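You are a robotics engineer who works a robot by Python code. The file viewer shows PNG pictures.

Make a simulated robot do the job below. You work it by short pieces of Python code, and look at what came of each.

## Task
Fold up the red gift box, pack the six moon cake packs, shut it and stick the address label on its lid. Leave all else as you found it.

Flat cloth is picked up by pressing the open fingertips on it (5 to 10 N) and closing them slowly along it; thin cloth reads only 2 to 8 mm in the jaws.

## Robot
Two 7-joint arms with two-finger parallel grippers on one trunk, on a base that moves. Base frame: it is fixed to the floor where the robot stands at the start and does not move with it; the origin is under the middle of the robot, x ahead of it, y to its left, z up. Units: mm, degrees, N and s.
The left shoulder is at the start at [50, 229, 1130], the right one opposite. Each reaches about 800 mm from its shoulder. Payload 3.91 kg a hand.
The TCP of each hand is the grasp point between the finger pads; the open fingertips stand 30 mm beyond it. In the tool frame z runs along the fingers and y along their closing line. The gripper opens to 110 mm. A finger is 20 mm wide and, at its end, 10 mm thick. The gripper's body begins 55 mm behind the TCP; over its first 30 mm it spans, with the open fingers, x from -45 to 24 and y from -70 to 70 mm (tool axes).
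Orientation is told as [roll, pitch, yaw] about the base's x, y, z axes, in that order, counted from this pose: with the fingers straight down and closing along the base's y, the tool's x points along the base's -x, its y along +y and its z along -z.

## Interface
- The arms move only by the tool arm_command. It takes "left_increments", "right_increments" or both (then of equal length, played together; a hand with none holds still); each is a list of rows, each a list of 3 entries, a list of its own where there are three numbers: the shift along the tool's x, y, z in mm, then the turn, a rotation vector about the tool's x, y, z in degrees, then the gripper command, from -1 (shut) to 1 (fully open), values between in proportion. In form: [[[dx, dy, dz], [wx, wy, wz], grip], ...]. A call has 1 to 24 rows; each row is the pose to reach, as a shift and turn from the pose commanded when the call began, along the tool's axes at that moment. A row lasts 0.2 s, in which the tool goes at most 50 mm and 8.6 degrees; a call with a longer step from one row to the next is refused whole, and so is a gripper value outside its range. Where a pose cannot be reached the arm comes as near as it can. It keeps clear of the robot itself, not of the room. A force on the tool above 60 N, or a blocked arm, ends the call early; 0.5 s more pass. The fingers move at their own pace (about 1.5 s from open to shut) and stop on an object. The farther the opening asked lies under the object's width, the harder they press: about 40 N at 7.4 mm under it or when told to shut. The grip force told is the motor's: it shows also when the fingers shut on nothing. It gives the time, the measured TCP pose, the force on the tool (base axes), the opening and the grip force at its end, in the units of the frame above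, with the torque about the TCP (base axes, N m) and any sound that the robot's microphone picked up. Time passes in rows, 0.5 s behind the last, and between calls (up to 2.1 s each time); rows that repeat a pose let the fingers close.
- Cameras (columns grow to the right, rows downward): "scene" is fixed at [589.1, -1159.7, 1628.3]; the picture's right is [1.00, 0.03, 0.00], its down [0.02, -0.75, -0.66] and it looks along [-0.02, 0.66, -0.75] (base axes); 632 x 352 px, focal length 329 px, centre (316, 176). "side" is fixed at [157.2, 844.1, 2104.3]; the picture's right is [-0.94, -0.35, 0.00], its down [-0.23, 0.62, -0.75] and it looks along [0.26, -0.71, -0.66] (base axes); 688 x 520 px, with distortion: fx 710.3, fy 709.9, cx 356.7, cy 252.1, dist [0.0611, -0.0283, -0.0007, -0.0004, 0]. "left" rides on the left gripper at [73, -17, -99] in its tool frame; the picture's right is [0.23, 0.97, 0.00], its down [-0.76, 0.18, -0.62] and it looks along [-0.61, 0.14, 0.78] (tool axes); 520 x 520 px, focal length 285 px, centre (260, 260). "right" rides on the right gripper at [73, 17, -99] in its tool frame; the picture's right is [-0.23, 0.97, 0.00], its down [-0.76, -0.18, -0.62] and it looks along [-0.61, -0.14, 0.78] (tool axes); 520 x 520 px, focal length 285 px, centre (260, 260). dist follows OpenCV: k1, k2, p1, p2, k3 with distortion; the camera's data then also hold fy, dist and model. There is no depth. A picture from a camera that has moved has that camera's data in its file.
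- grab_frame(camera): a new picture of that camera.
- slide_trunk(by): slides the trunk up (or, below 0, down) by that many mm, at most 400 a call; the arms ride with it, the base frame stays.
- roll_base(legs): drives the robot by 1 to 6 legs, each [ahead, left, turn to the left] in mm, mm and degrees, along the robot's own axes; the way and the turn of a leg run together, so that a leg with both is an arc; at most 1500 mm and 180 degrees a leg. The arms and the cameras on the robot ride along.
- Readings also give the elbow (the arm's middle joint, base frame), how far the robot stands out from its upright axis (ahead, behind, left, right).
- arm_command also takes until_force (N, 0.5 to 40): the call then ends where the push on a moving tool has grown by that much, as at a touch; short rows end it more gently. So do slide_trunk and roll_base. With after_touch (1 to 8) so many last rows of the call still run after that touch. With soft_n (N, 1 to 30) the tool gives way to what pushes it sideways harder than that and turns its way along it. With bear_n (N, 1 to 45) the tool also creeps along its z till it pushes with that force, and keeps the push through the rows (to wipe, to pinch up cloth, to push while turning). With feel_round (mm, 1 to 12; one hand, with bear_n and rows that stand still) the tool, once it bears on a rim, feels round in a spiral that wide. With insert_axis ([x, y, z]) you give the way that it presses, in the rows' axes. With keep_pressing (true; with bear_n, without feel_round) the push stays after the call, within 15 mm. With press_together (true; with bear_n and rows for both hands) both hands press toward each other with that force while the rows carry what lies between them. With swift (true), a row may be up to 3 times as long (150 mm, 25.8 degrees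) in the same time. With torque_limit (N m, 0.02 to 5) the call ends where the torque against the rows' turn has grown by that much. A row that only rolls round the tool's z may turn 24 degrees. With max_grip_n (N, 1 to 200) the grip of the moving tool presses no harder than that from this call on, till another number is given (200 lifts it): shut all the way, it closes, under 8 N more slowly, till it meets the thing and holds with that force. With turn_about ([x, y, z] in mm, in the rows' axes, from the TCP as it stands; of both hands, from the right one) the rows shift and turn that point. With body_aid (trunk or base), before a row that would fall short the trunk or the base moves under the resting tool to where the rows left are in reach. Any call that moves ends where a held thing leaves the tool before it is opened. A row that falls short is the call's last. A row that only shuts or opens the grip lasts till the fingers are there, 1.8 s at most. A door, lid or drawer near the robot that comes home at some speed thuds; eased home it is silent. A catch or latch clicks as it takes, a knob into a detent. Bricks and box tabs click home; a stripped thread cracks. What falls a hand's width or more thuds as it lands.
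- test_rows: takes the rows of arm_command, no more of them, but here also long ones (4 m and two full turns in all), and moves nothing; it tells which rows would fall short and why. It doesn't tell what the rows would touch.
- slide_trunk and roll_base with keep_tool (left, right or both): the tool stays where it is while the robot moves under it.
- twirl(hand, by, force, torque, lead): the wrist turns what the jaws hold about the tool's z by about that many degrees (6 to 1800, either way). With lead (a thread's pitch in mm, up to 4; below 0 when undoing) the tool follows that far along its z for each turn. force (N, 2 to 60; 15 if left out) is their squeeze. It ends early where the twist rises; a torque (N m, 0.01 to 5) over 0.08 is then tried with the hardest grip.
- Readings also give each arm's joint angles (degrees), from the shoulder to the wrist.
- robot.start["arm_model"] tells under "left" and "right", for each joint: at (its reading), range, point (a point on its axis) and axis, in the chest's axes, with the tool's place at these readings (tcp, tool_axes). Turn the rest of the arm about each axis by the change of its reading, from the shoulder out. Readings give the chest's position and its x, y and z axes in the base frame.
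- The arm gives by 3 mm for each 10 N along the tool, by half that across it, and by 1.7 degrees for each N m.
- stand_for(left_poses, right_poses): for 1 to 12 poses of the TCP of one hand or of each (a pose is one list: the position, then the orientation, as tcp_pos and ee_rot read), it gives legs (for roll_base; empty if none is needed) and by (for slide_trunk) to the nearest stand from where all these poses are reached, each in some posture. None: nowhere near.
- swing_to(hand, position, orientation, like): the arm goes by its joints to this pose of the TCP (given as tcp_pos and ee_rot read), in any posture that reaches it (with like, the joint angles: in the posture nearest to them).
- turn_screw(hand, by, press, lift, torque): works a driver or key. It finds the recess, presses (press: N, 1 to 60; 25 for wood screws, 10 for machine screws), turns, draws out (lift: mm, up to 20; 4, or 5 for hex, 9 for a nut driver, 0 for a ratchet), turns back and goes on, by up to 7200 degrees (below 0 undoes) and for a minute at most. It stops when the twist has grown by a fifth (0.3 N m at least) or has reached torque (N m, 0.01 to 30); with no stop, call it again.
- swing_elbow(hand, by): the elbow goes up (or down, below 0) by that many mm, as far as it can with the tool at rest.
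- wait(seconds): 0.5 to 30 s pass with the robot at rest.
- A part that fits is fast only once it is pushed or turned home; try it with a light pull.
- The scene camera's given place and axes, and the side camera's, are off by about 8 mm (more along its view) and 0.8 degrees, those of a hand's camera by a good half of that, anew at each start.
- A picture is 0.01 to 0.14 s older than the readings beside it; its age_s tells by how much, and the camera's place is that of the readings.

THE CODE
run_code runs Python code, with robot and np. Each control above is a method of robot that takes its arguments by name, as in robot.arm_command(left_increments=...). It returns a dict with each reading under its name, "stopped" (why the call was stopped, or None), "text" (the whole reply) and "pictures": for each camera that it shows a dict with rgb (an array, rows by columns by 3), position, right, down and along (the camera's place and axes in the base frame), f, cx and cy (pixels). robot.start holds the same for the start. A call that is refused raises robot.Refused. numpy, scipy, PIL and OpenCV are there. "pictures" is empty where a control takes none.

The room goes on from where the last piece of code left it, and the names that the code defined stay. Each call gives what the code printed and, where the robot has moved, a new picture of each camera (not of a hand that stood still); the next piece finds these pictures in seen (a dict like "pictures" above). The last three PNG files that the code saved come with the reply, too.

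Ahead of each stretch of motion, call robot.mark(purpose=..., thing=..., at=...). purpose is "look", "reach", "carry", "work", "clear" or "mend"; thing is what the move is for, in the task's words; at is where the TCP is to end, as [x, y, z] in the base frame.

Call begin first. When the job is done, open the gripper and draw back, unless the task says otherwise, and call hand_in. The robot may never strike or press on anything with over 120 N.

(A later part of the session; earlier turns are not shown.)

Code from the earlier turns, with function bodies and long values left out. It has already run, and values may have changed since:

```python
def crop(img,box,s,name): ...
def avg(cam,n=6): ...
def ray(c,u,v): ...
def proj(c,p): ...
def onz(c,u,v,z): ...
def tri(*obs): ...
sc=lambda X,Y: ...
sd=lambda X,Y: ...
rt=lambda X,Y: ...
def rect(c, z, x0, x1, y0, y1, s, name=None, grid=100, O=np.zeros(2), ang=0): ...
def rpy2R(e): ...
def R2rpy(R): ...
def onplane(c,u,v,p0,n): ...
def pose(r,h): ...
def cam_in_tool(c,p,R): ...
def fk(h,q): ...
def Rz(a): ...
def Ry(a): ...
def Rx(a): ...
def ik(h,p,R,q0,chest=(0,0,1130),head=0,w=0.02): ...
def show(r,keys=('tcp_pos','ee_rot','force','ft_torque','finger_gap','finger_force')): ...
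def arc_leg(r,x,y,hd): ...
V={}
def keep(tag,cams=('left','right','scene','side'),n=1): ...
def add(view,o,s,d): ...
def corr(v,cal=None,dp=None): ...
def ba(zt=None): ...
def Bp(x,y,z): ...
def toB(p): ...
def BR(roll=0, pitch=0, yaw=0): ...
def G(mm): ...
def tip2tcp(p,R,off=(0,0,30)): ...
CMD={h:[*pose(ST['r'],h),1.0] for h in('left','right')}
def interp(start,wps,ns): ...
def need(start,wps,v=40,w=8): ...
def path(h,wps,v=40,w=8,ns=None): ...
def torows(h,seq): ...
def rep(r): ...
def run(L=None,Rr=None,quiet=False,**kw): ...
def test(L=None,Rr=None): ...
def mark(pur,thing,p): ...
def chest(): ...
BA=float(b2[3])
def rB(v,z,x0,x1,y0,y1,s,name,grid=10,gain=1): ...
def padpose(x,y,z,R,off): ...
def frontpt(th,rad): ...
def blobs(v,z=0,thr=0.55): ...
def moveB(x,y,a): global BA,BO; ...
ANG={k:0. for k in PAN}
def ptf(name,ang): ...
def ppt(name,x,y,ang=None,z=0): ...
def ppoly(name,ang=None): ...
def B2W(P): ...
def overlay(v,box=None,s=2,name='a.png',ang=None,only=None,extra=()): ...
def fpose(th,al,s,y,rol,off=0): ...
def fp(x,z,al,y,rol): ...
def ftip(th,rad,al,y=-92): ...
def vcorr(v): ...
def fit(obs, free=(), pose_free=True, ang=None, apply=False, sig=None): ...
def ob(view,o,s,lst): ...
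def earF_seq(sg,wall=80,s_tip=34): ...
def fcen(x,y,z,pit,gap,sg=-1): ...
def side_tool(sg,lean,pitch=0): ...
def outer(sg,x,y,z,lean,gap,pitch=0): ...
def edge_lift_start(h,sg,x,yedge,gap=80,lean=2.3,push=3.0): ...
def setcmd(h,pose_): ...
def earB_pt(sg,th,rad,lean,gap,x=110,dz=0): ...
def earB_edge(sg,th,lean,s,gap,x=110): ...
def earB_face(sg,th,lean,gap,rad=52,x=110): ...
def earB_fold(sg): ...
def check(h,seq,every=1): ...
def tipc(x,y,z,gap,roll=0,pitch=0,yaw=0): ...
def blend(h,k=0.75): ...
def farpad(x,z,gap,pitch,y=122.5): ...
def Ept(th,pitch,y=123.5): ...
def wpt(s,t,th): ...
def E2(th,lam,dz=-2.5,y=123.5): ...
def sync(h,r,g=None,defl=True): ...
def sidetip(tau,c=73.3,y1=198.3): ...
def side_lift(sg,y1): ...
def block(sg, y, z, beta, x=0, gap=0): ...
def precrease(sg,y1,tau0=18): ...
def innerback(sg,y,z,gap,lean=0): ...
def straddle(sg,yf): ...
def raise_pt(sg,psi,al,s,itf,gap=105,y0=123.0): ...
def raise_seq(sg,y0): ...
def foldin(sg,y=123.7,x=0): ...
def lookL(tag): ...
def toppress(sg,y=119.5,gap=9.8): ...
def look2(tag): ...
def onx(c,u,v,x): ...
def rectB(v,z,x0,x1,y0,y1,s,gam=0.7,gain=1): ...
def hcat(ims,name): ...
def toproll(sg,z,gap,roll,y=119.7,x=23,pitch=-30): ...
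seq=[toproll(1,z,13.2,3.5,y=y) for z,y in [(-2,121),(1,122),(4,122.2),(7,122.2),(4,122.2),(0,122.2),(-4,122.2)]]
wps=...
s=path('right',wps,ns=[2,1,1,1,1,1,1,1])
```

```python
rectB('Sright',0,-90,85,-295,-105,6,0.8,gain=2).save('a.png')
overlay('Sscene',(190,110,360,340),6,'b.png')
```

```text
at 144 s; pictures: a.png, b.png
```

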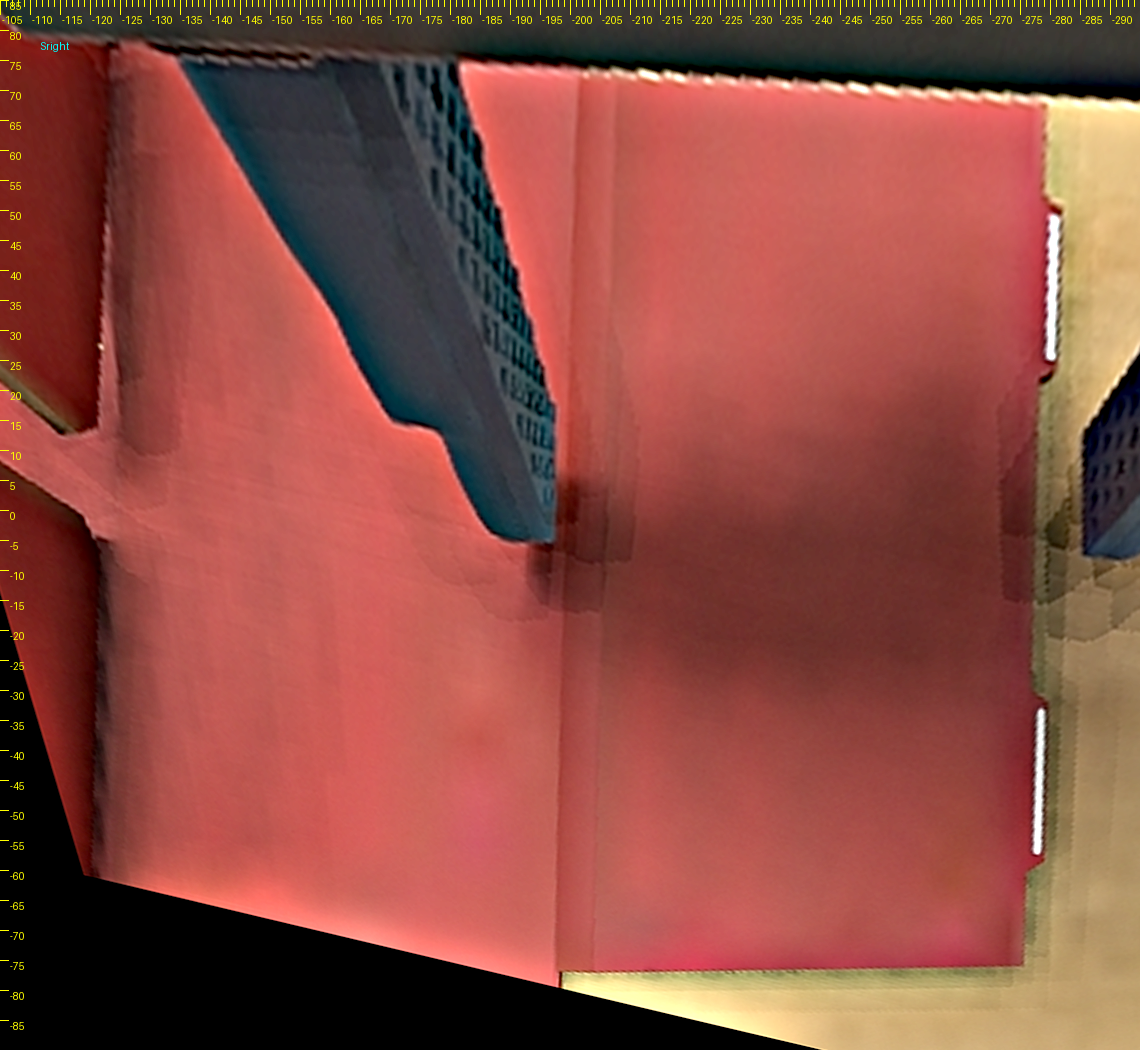

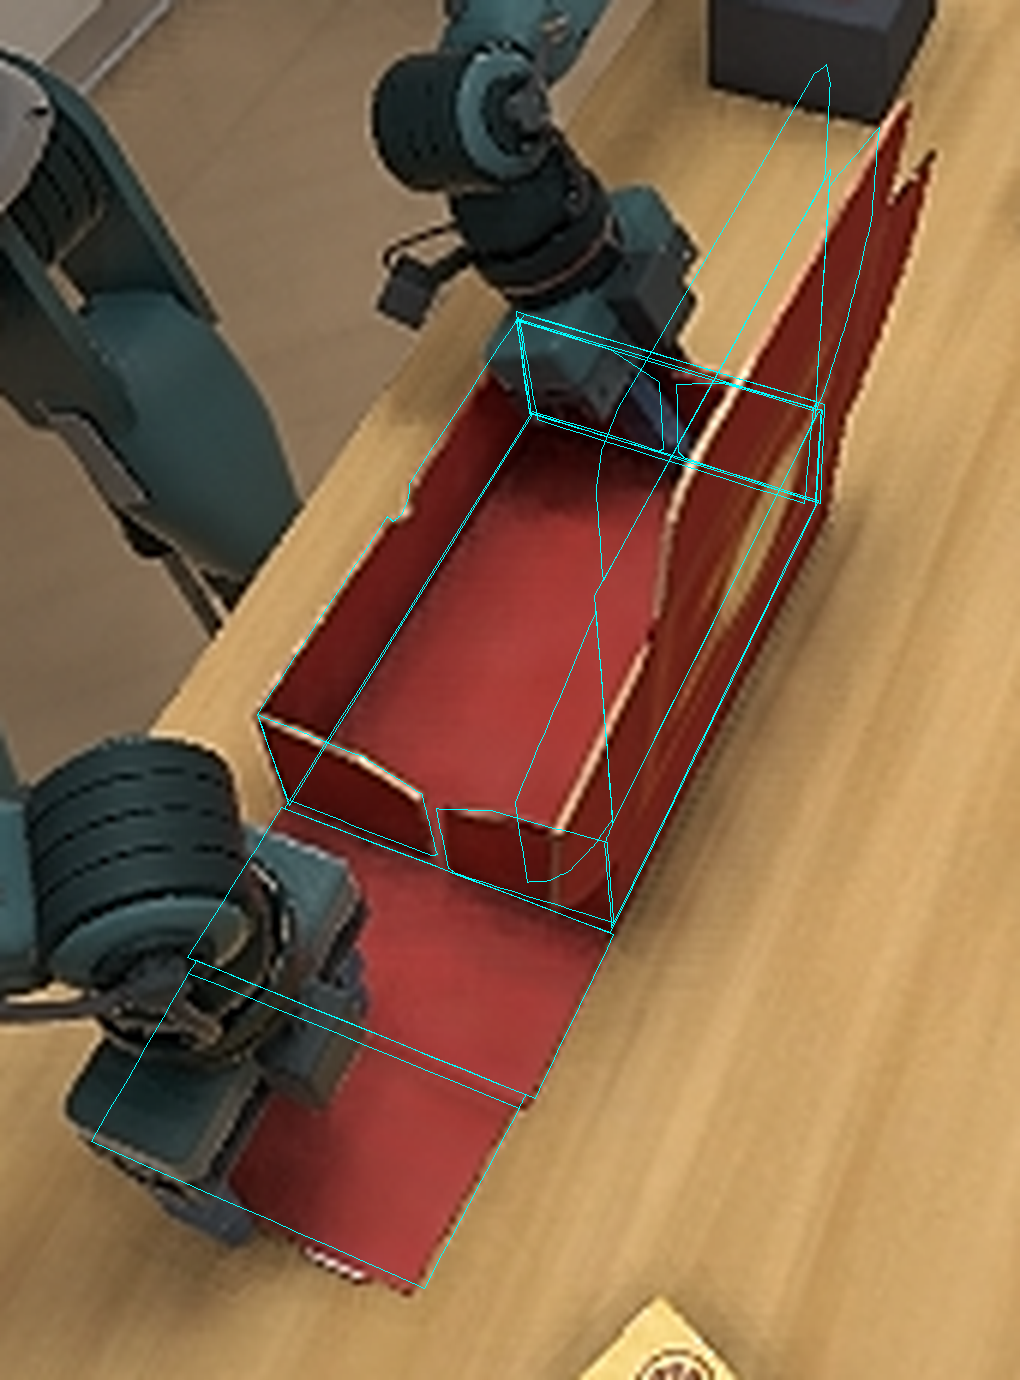

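```python
moveB(0.8,-1.5,-1.4); ANG.update(back=85)
blend('right',0.75)
mark('work','red gift box: lift the right inner wall by its edge',outer(-1,0,273,0,3,80)[0])
a=outer(-1,0,275.8+4.5,1.0,3,80)
run(Rr=path('right',[outer(-1,0,280.5,6,3,80),a],ns=[1,1]),quiet=True)
r=run(Rr=[a,a]+interp(a,[outer(-1,0,275.8-3,1.0,3,80)],[3]),bear_n=4)
p,R=pose(r,'right'); print('outer tip',toB(p+R@[0,-40,30]).round(1),'cmd',toB(CMD['right'][0]+CMD['right'][1]@[0,-40,30]).round(1))
```

```text
box [ 481.5 -647.7  853. ] -21.11
t 146.4 stopped: None
  L tcpB [  2.7 120.3  36.1] tipB [ 17.1 121.7   9.8] rpyB [  2.9 -28.6  -0.4] F [-4.2 -2.3 30.3] T [-0.24  1.17 -0.1 ] gap 13.5 2.2 err [-1.5 -2.6 14.1] q [64, 36, -98, 118, 32, -85, 95]
  R tcpB [  -0.4 -239.5   28.2] tipB [  -0.5 -238.4   -1.8] rpyB [ 2.1  0.2 -0.1] F [ 1.4 -7.6  2.9] T [-0.39 -0.03  0.04] gap 80.7 4.1 err [ 0.4 -1.9  1.3] q [50, 50, -67, 102, 66, -85, 44]
  >> right joints allow a turn about the tool's z of: [150.0, -220.0]
outer tip [  -0.6 -278.4   -3.2] cmd [  -1.  -276.1   -5. ]
at 146 s; pictures: scene, right, side
```

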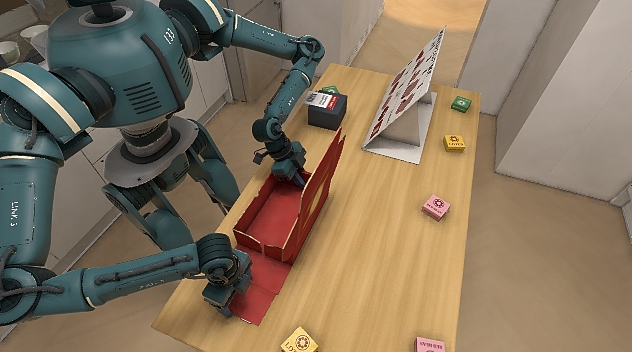

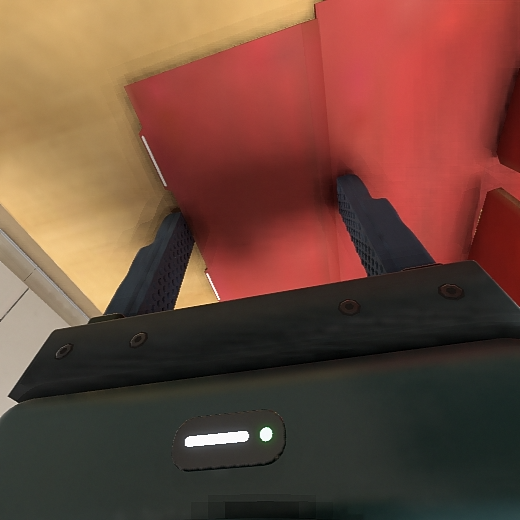

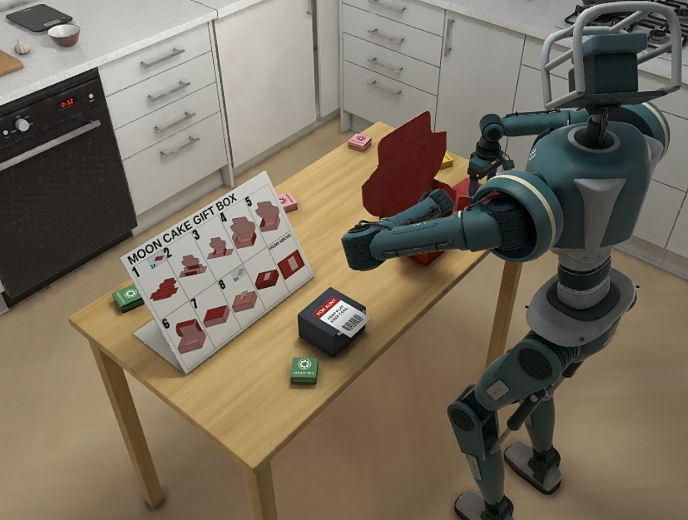

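```python
setcmd('right',outer(-1,0,272.8,-3.6,3,80))
y1=198
sl=side_lift(-1,y1)[:8]
sw=[outer(-1,0,y1+56,68,10,78),outer(-1,0,y1+72,61,9,66),outer(-1,0,y1+85,50,7,52),outer(-1,0,y1+92,43,5,38),outer(-1,0,y1+96,39,3,24),outer(-1,0,y1+98,36,1,10),block(-1,286,30,0)]
s=path('right',sl+sw,ns=[1]*len(sl+sw))
mark('work','red gift box: lift the right inner wall by its edge',s[-1][0])
r=run(Rr=s)
keep('T',('right','scene'),n=2)
a=dict(ANG);a.update(stripR=10,inR=10)
overlay('Tright',None,2,'a.png',ang=a,only=['floor','outR','inR'])
overlay('Tscene',(190,210,330,340),7,'b.png',ang=a,only=['floor','outR','inR'])
```

```text
t 149.8 stopped: None
  L tcpB [  2.8 120.5  36. ] tipB [ 17.1 122.    9.7] rpyB [  2.9 -28.5  -0.3] F [-3.6 -4.4 30.9] T [-0.19  1.2  -0.03] gap 13.5 1.3 err [-1.4 -2.4 14. ] q [64, 36, -98, 118, 32, -84, 95]
  R tcpB [  -1.7 -295.7   57.6] tipB [  -1.8 -295.7   27.6] rpyB [0.  0.3 0.2] F [-0.8 -1.   0. ] T [ 0.   -0.01  0.  ] gap 0.0 30.6 err [-1.7  0.3 -2.4] q [52, 57, -65, 102, 70, -87, 37]
  >> right joints allow a turn about the tool's z of: [140.0, -210.0]
at 150 s; pictures: scene, right, side, a.png, b.png
```

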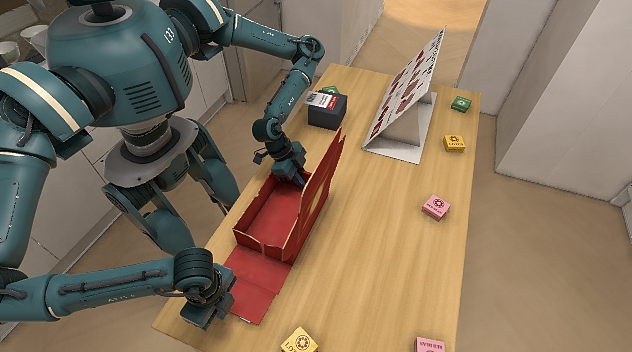

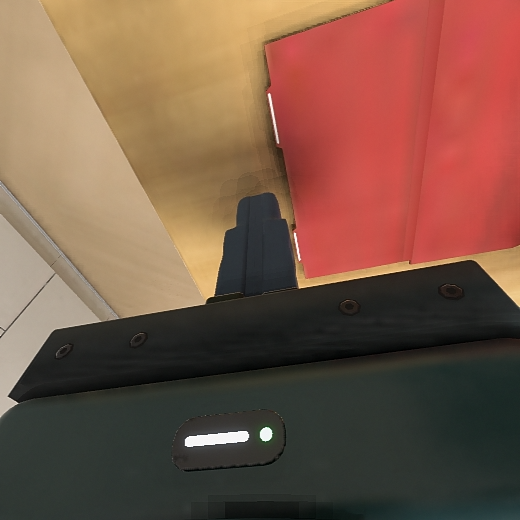

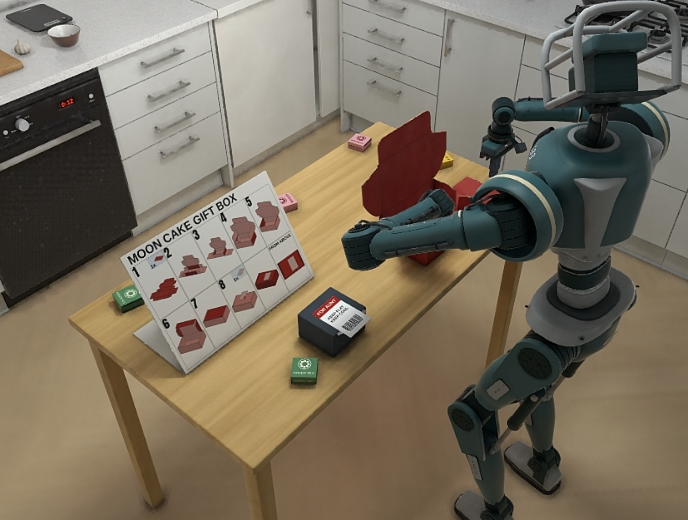

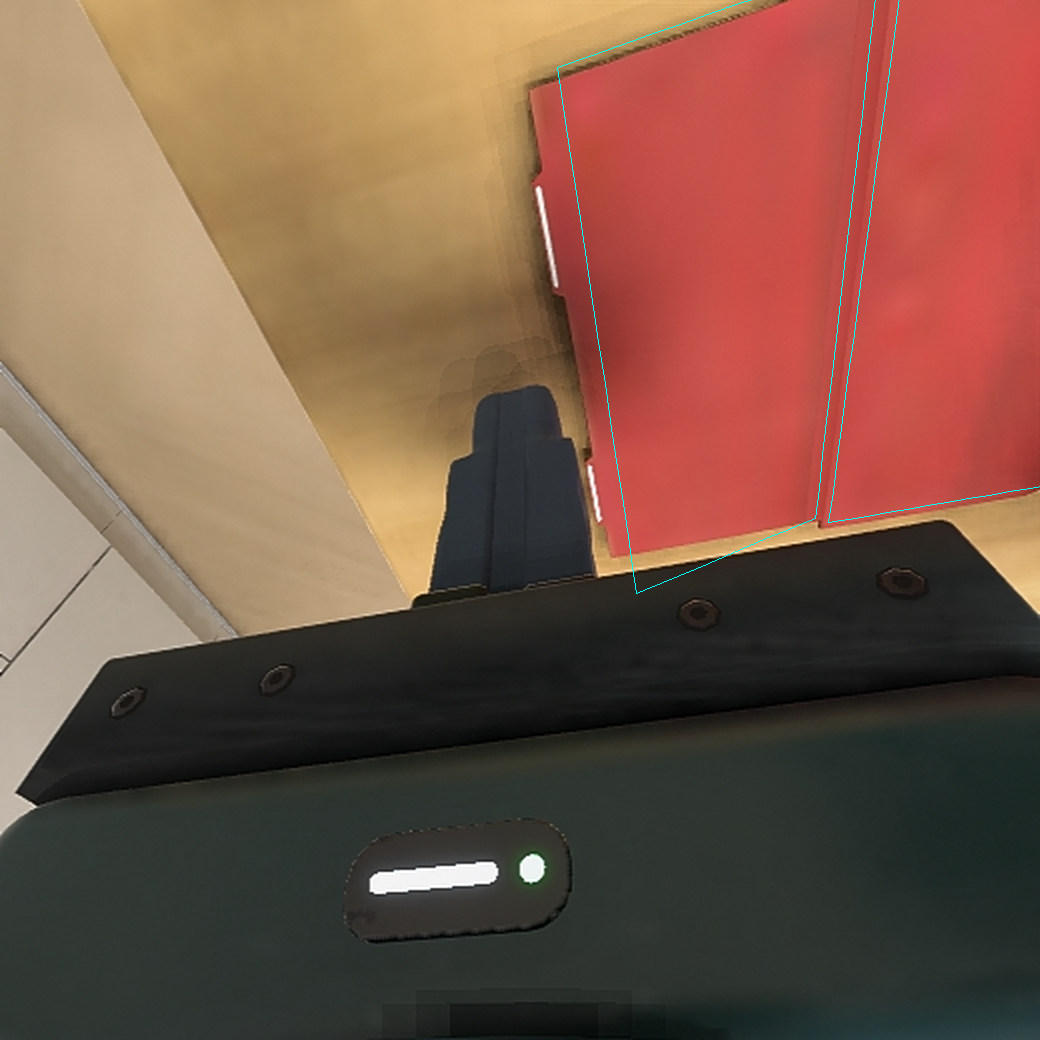

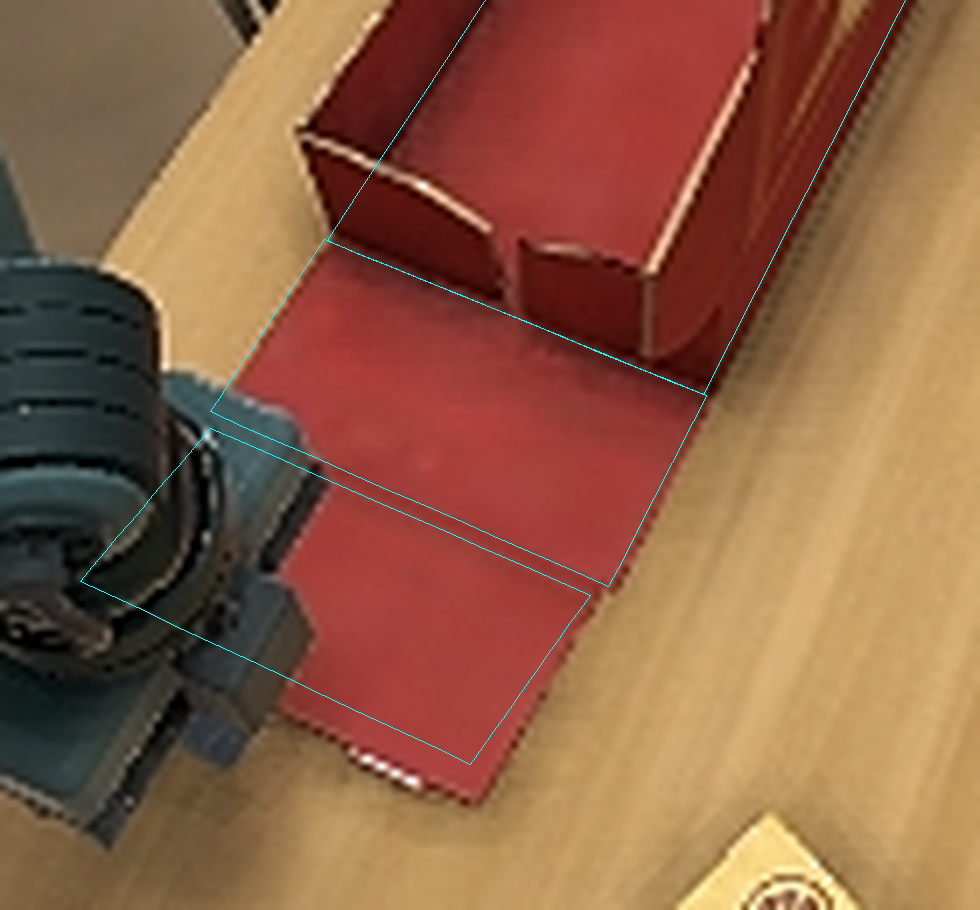

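```python
obs=ob('Tright',(0,0),2,[('inR',-72.7,-275.8,530,89),('inR',72.7,-275.8,613,557),('inR',75.3,-197.7,822,524)])
hcat([rectB('Tright',0,-90,90,-295,-180,6,0.8,gain=2)],'a.png')
crop(V['Tright']['rgb'],(240,0,520,300),4,'b.png')
```

```text
at 150 s; pictures: a.png, b.png
```

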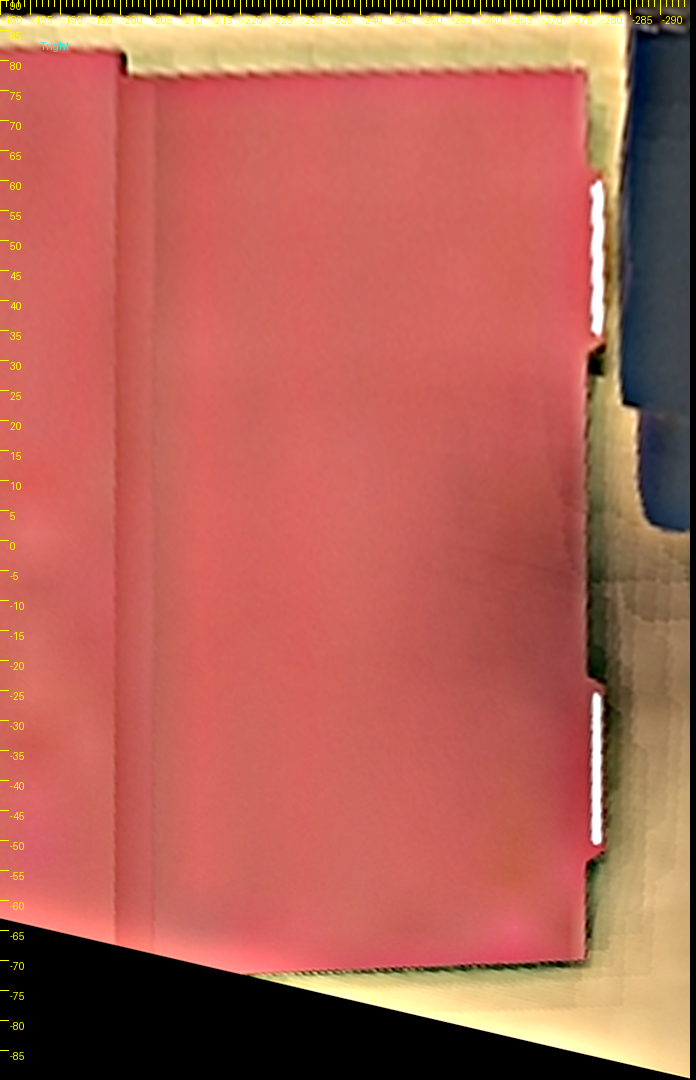

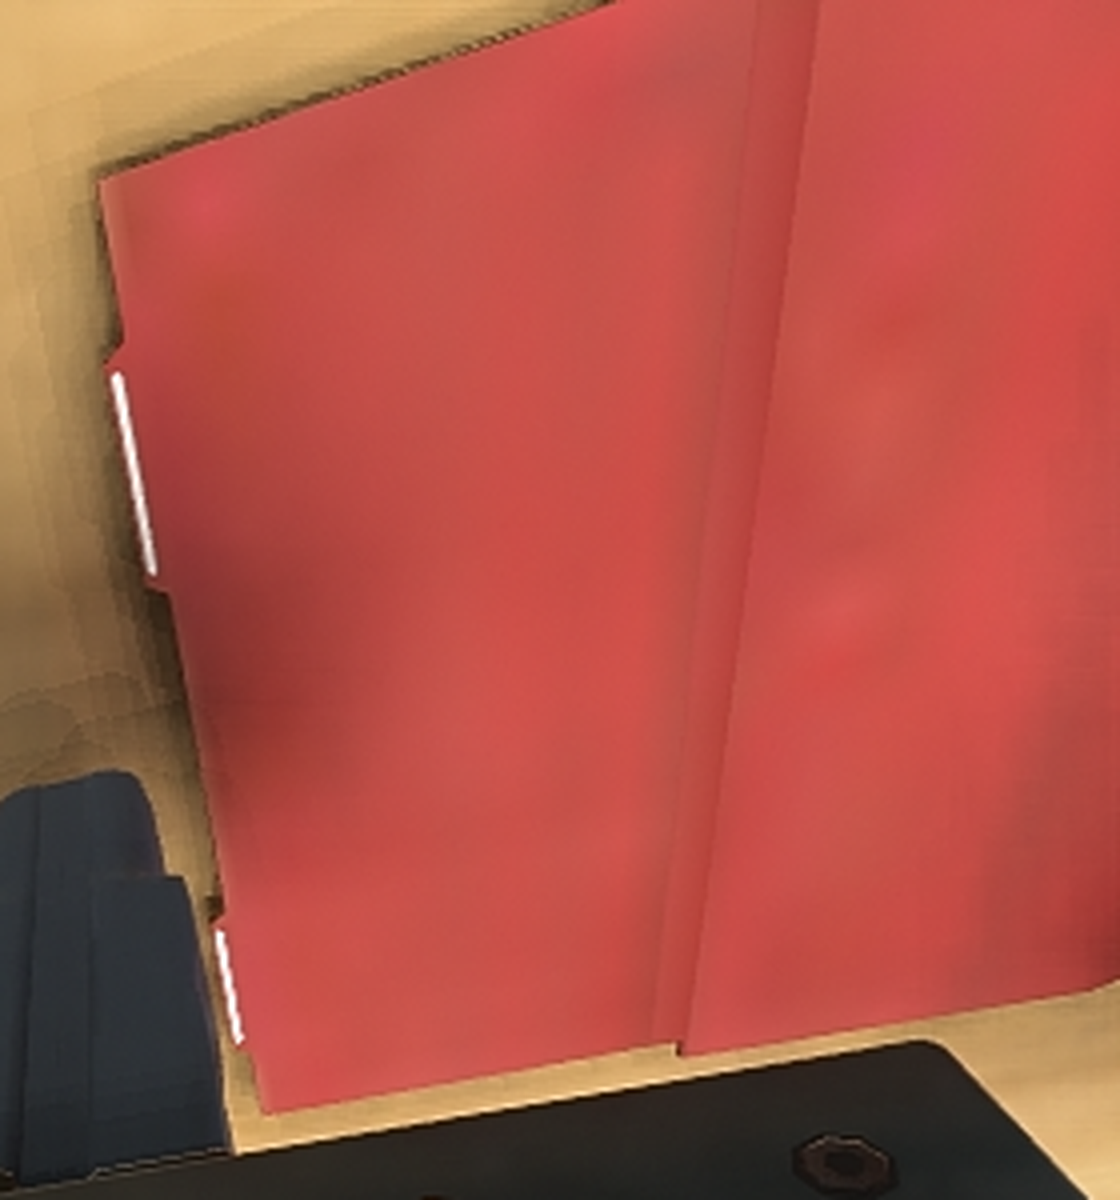

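```python
moveB(0.5,-2.0,0)
blend('right',0.4)
y1=197.5
ap=[outer(-1,0,291,26,1,16),outer(-1,0,288,22,2,32),outer(-1,0,286,17,3,48),outer(-1,0,284,10,3.5,63),outer(-1,0,282,3,3.5,76),outer(-1,0,280,-1.8,3.5,80),outer(-1,0,276,-2,3.5,80),outer(-1,0,272,-2,3.5,80)]
sl=[]
for tau,itf,ln,dz in[(5,4,3.5,-4),(10,4,3.5,-3.8),(17,4,3.5,-3.5),(26,4,4,-3.5),(37,4,5,-3.5),(49,3.5,7,-3.5),(61,3,9,-3.5)]:
    y,z=sidetip(tau,72.6-itf,y1); sl.append(outer(-1,0,y,z+dz,ln,80))
s=path('right',ap+sl,ns=[1]*len(ap+sl))
mark('mend','red gift box: catch the right inner wall edge again and lift it',s[-1][0])
r=run(Rr=s)
keep('T2',('right','scene'),n=1)
```

```text
box [ 481.3 -649.8  853. ] -21.11
t 153.2 stopped: None
  L tcpB [  2.3 123.8  35.5] tipB [ 16.5 125.3   9.1] rpyB [  3.  -28.4  -0.2] F [-2.5 -3.3 29.6] T [-0.26  1.22 -0.08] gap 13.5 2.0 err [-1.4 -1.1 13.5] q [64, 36, -98, 118, 32, -84, 95]
  R tcpB [  -1.  -200.6   95.6] tipB [  -1.  -196.4   65.9] rpyB [ 8.2  0.1 -0.1] F [-0.2 -3.   0.3] T [-0.11  0.01  0.01] gap 81.0 1.0 err [-1.   0.7  0.4] q [53, 49, -61, 107, 74, -90, 47]
  >> right joints allow a turn about the tool's z of: [140.0, -220.0]
at 153 s; pictures: scene, right, side
```

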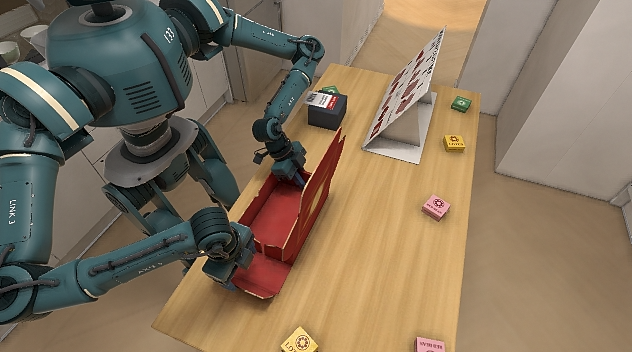

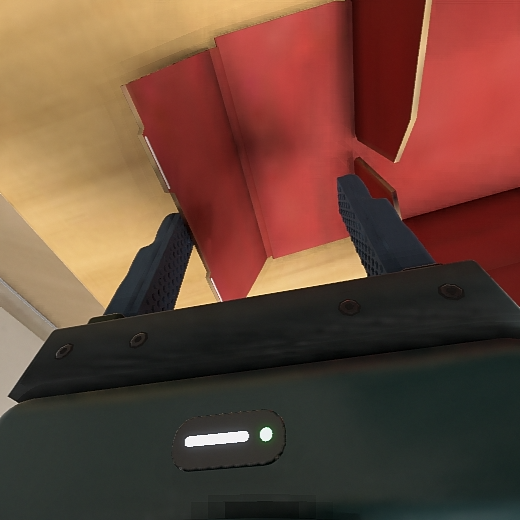

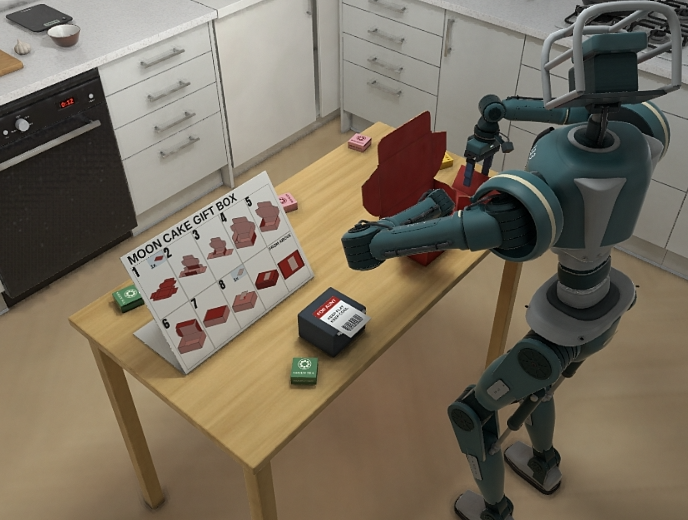

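```python
moveB(0,1.2,0)
y1=197.5
sw=[outer(-1,0,y1+56,68,10,72),outer(-1,0,y1+73,62,9,58),outer(-1,0,y1+86,53,7,44),outer(-1,0,y1+93,47,5,30),outer(-1,0,y1+97,43,3,16),block(-1,286,39,0),block(-1,285,29,0),block(-1,284,18,0),block(-1,281,7,0),block(-1,274,4.5,0)]
pc=precrease(-1,198)
s=path('right',sw+pc,ns=[1]*len(sw+pc))
mark('work','red gift box: crease the top fold of the right side wall',s[-1][0])
print(len(s))
r=run(Rr=s)
keep('T3',('right','scene'),n=1)
a=dict(ANG);a.update(stripR=89,inR=89)
overlay('T3right',None,2,'a.png',ang=a,only=['floor','outR','inR'])
```

```text
box [ 481.7 -648.7  853. ] -21.11
24
t 158.5 stopped: None
  L tcpB [  2.3 122.8  35.4] tipB [ 16.5 124.3   9. ] rpyB [  3.  -28.3  -0.3] F [-2.3 -3.2 29.8] T [-0.21  1.29 -0.03] gap 13.5 1.1 err [-1.4 -0.9 13.4] q [64, 36, -98, 118, 32, -84, 95]
  R tcpB [  -0.7 -154.5   37.7] tipB [  -0.6 -154.5    7.7] rpyB [ 0.  -0.3 -0.1] F [-0.1  0.1  3.2] T [ 0.06 -0.01  0.05] gap 0.0 30.6 err [-0.7  0.6  1. ] q [65, 40, -86, 103, 68, -82, 59]
  >> right joints allow a turn about the tool's z of: [140.0, -230.0]
at 158 s; pictures: scene, right, side, a.png
```

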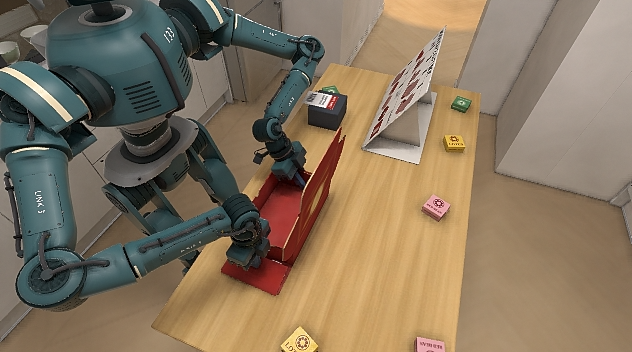

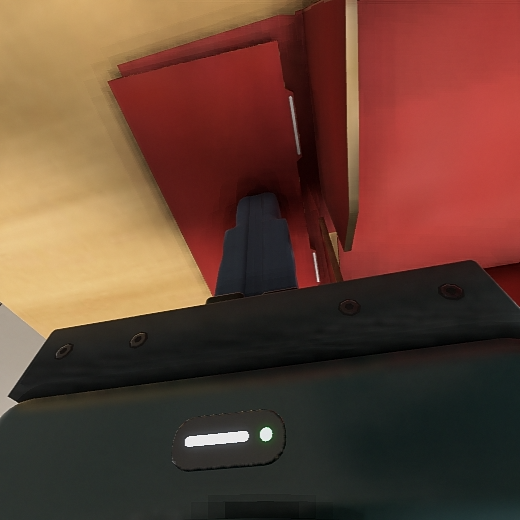

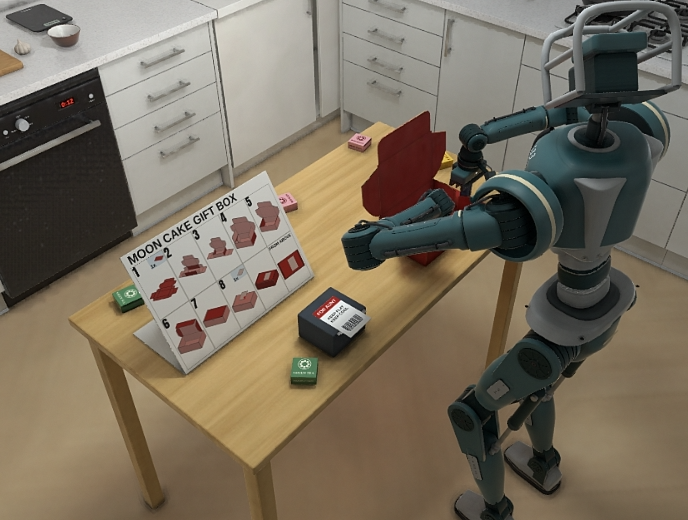

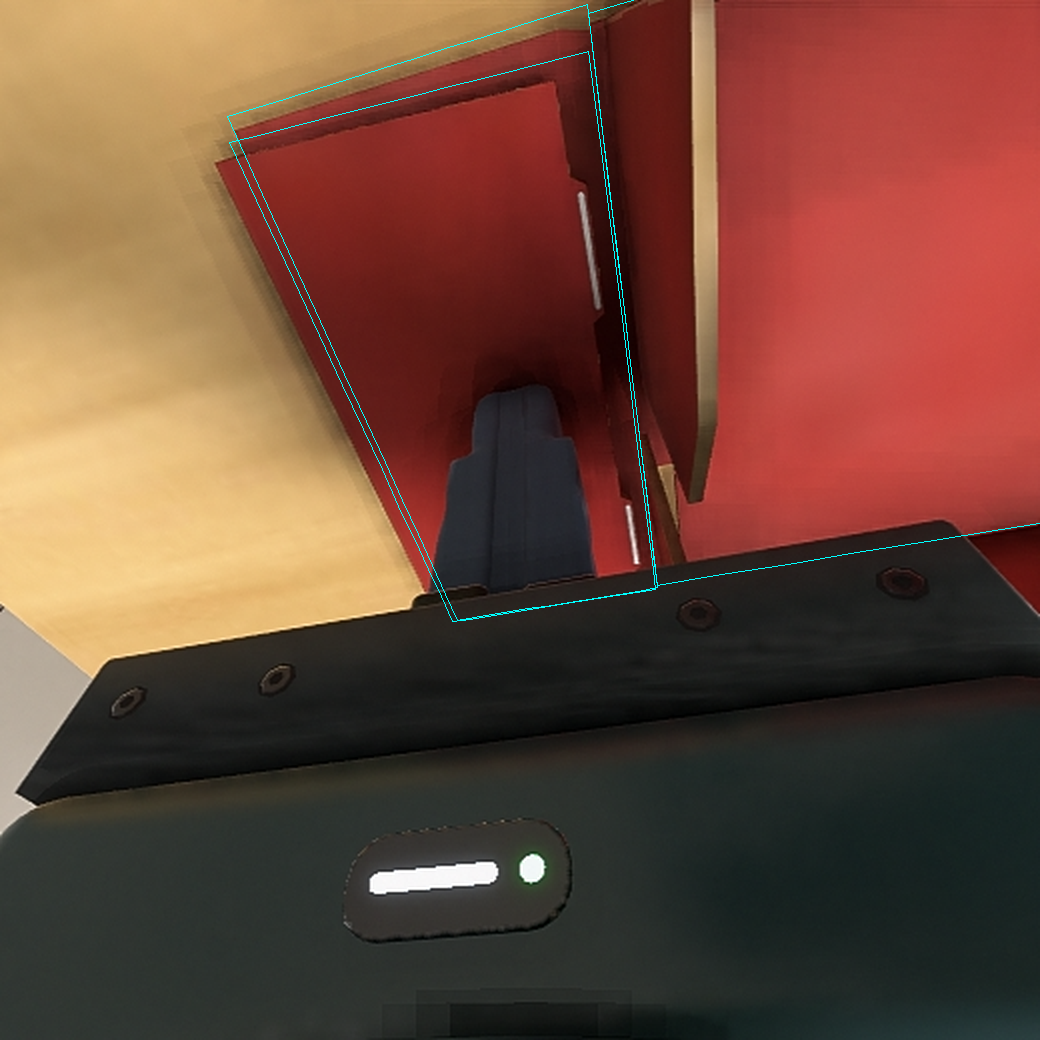

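```python
hcat([rectB('T3right',0,-90,75,-215,-110,6,0.7,gain=1.5),rectB('T3right',4,-90,75,-215,-110,6,0.7,gain=1.5)],'a.png')
```

```text
at 158 s; pictures: a.png
```

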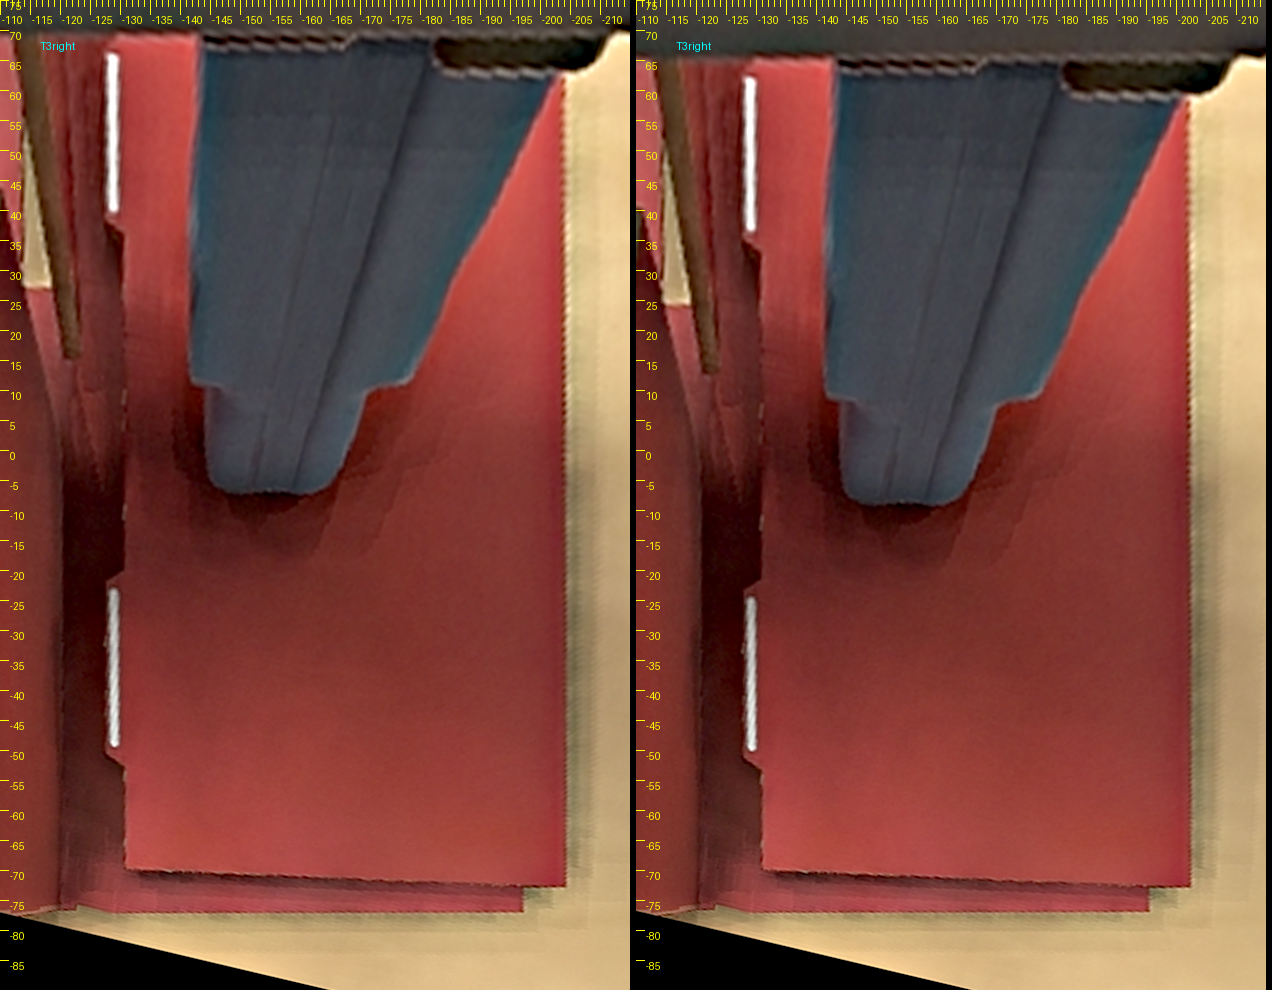

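```python
s=path('right',straddle(-1,204),ns=[1]*11)
mark('reach','red gift box: top fold of the right side wall',s[-1][0])
r=run(Rr=s)
keep('T4',('right','scene'),n=1)
a=dict(ANG);a.update(stripR=30,inR=55)
overlay('T4right',None,2,'a.png',ang=a,only=['floor','outR','inR'])
```

```text
t 161.1 stopped: None
  L tcpB [  2.4 122.9  35.4] tipB [ 16.6 124.4   9. ] rpyB [  3.  -28.3  -0.3] F [-3.1 -2.5 30.4] T [-0.2   1.26 -0.04] gap 13.5 1.8 err [-1.3 -0.8 13.4] q [64, 36, -98, 118, 32, -84, 95]
  R tcpB [  -0.4 -157.5   32.9] tipB [  -0.5 -155.8    2.9] rpyB [3.1 0.2 0. ] F [ 0.3 -0.4 -0.1] T [-0.04 -0.01 -0.02] gap 105.9 0.1 err [-0.4  0.7  0.2] q [62, 42, -83, 102, 69, -80, 56]
  >> right joints allow a turn about the tool's z of: [120.0, -230.0]
at 161 s; pictures: scene, right, side, a.png
```

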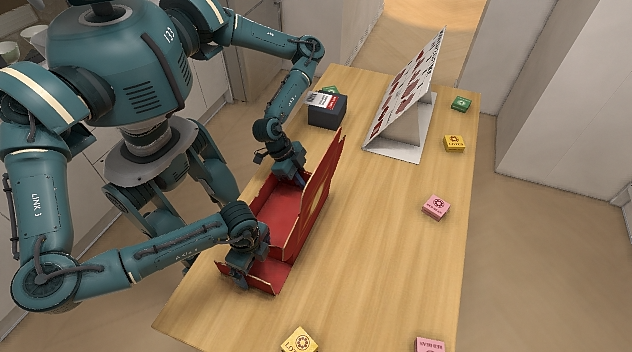

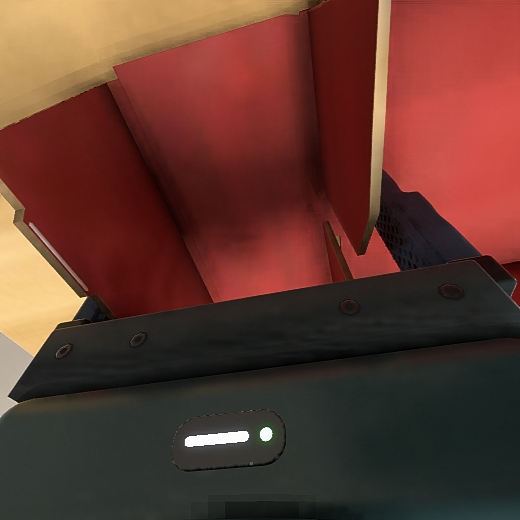

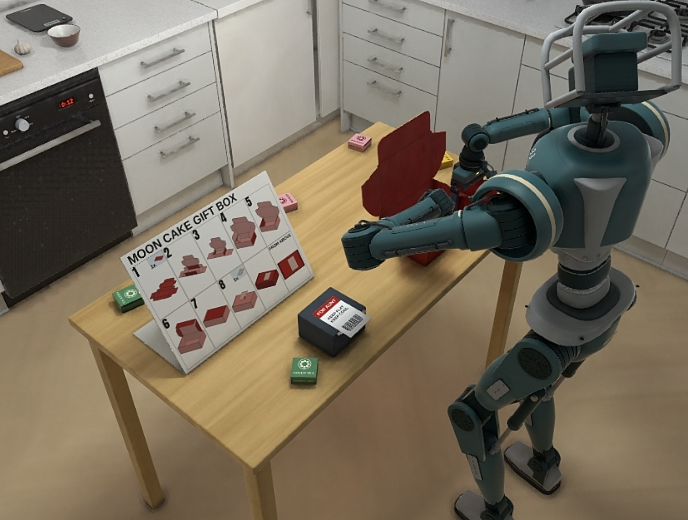

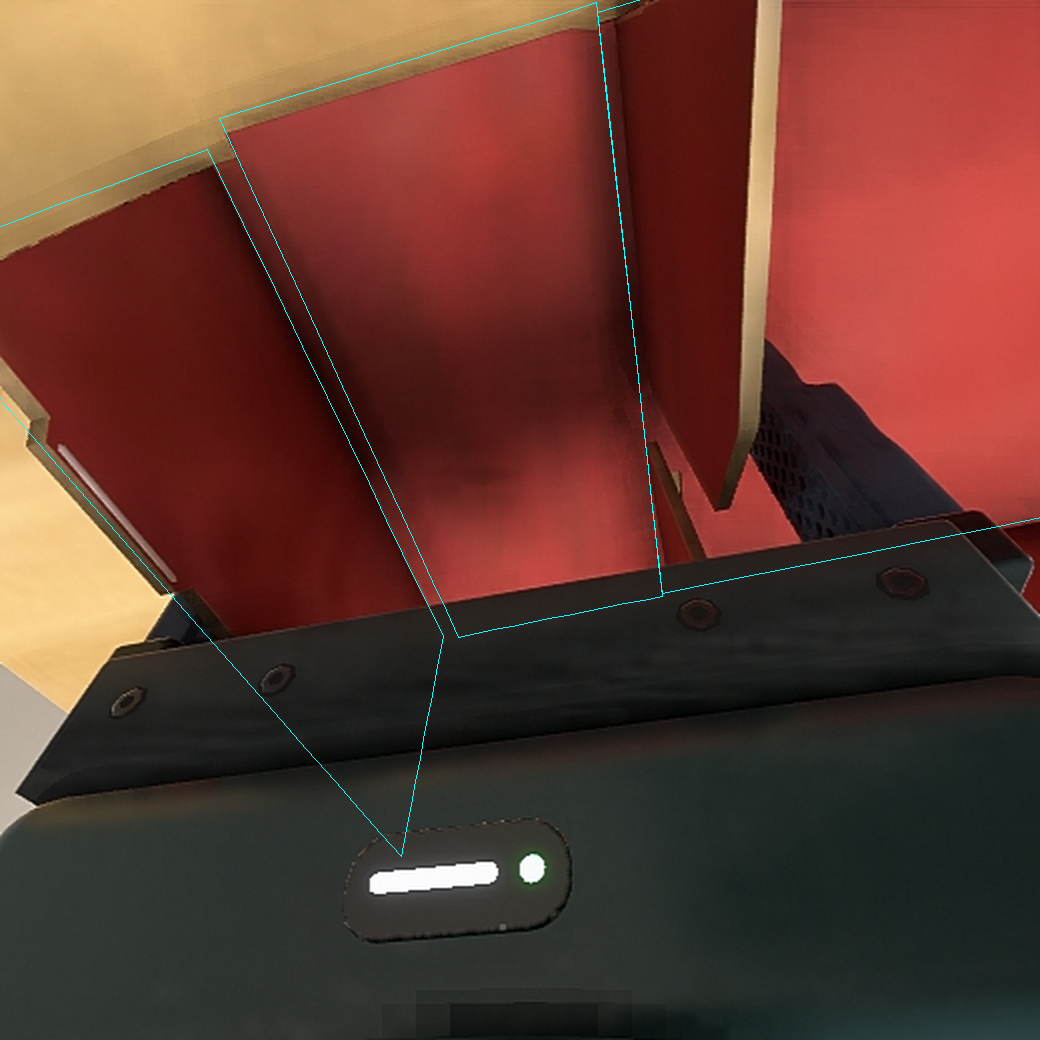

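```python
rs=raise_seq(-1,122.7)
s=path('right',rs,ns=[1]*len(rs))
mark('work','red gift box: raise the right side wall over the ears',s[-1][0])
r=run(Rr=s)
keep('T5',('right','scene'),n=1)
a=dict(ANG);a.update(outR=87,stripR=30,inR=55)
overlay('T5right',None,2,'a.png',ang=a,only=['floor','front','outR','inR'])
p,R=pose(r,'right'); print('outer tip',toB(p+R@[0,-52.9,30]).round(1),'inner',toB(p+R@[0,52.9,30]).round(1))
```

```text
t 164.0 stopped: None
  L tcpB [  1.7 126.6  35.6] tipB [ 15.9 128.2   9.2] rpyB [  3.3 -28.2  -0.2] F [-4.   4.7 30.7] T [-0.21  1.33 -0.2 ] gap 13.5 1.6 err [-2.   2.9 13.6] q [64, 36, -98, 118, 32, -85, 94]
  R tcpB [  1.  -88.4 102.6] tipB [  0.8 -76.6  75. ] rpyB [23.3  0.4  0.1] F [ 1.6 -2.1 -0.6] T [-0.06 -0.06  0.06] gap 105.8 1.5 err [ 1.   1.4 -0.9] q [63, 42, -75, 106, 84, -73, 55]
  >> right joints allow a turn about the tool's z of: [120.0, -220.0]
outer tip [   0.7 -125.1   54.1] inner [  0.8 -28.   96. ]
at 164 s; pictures: scene, right, left, side, a.png
```

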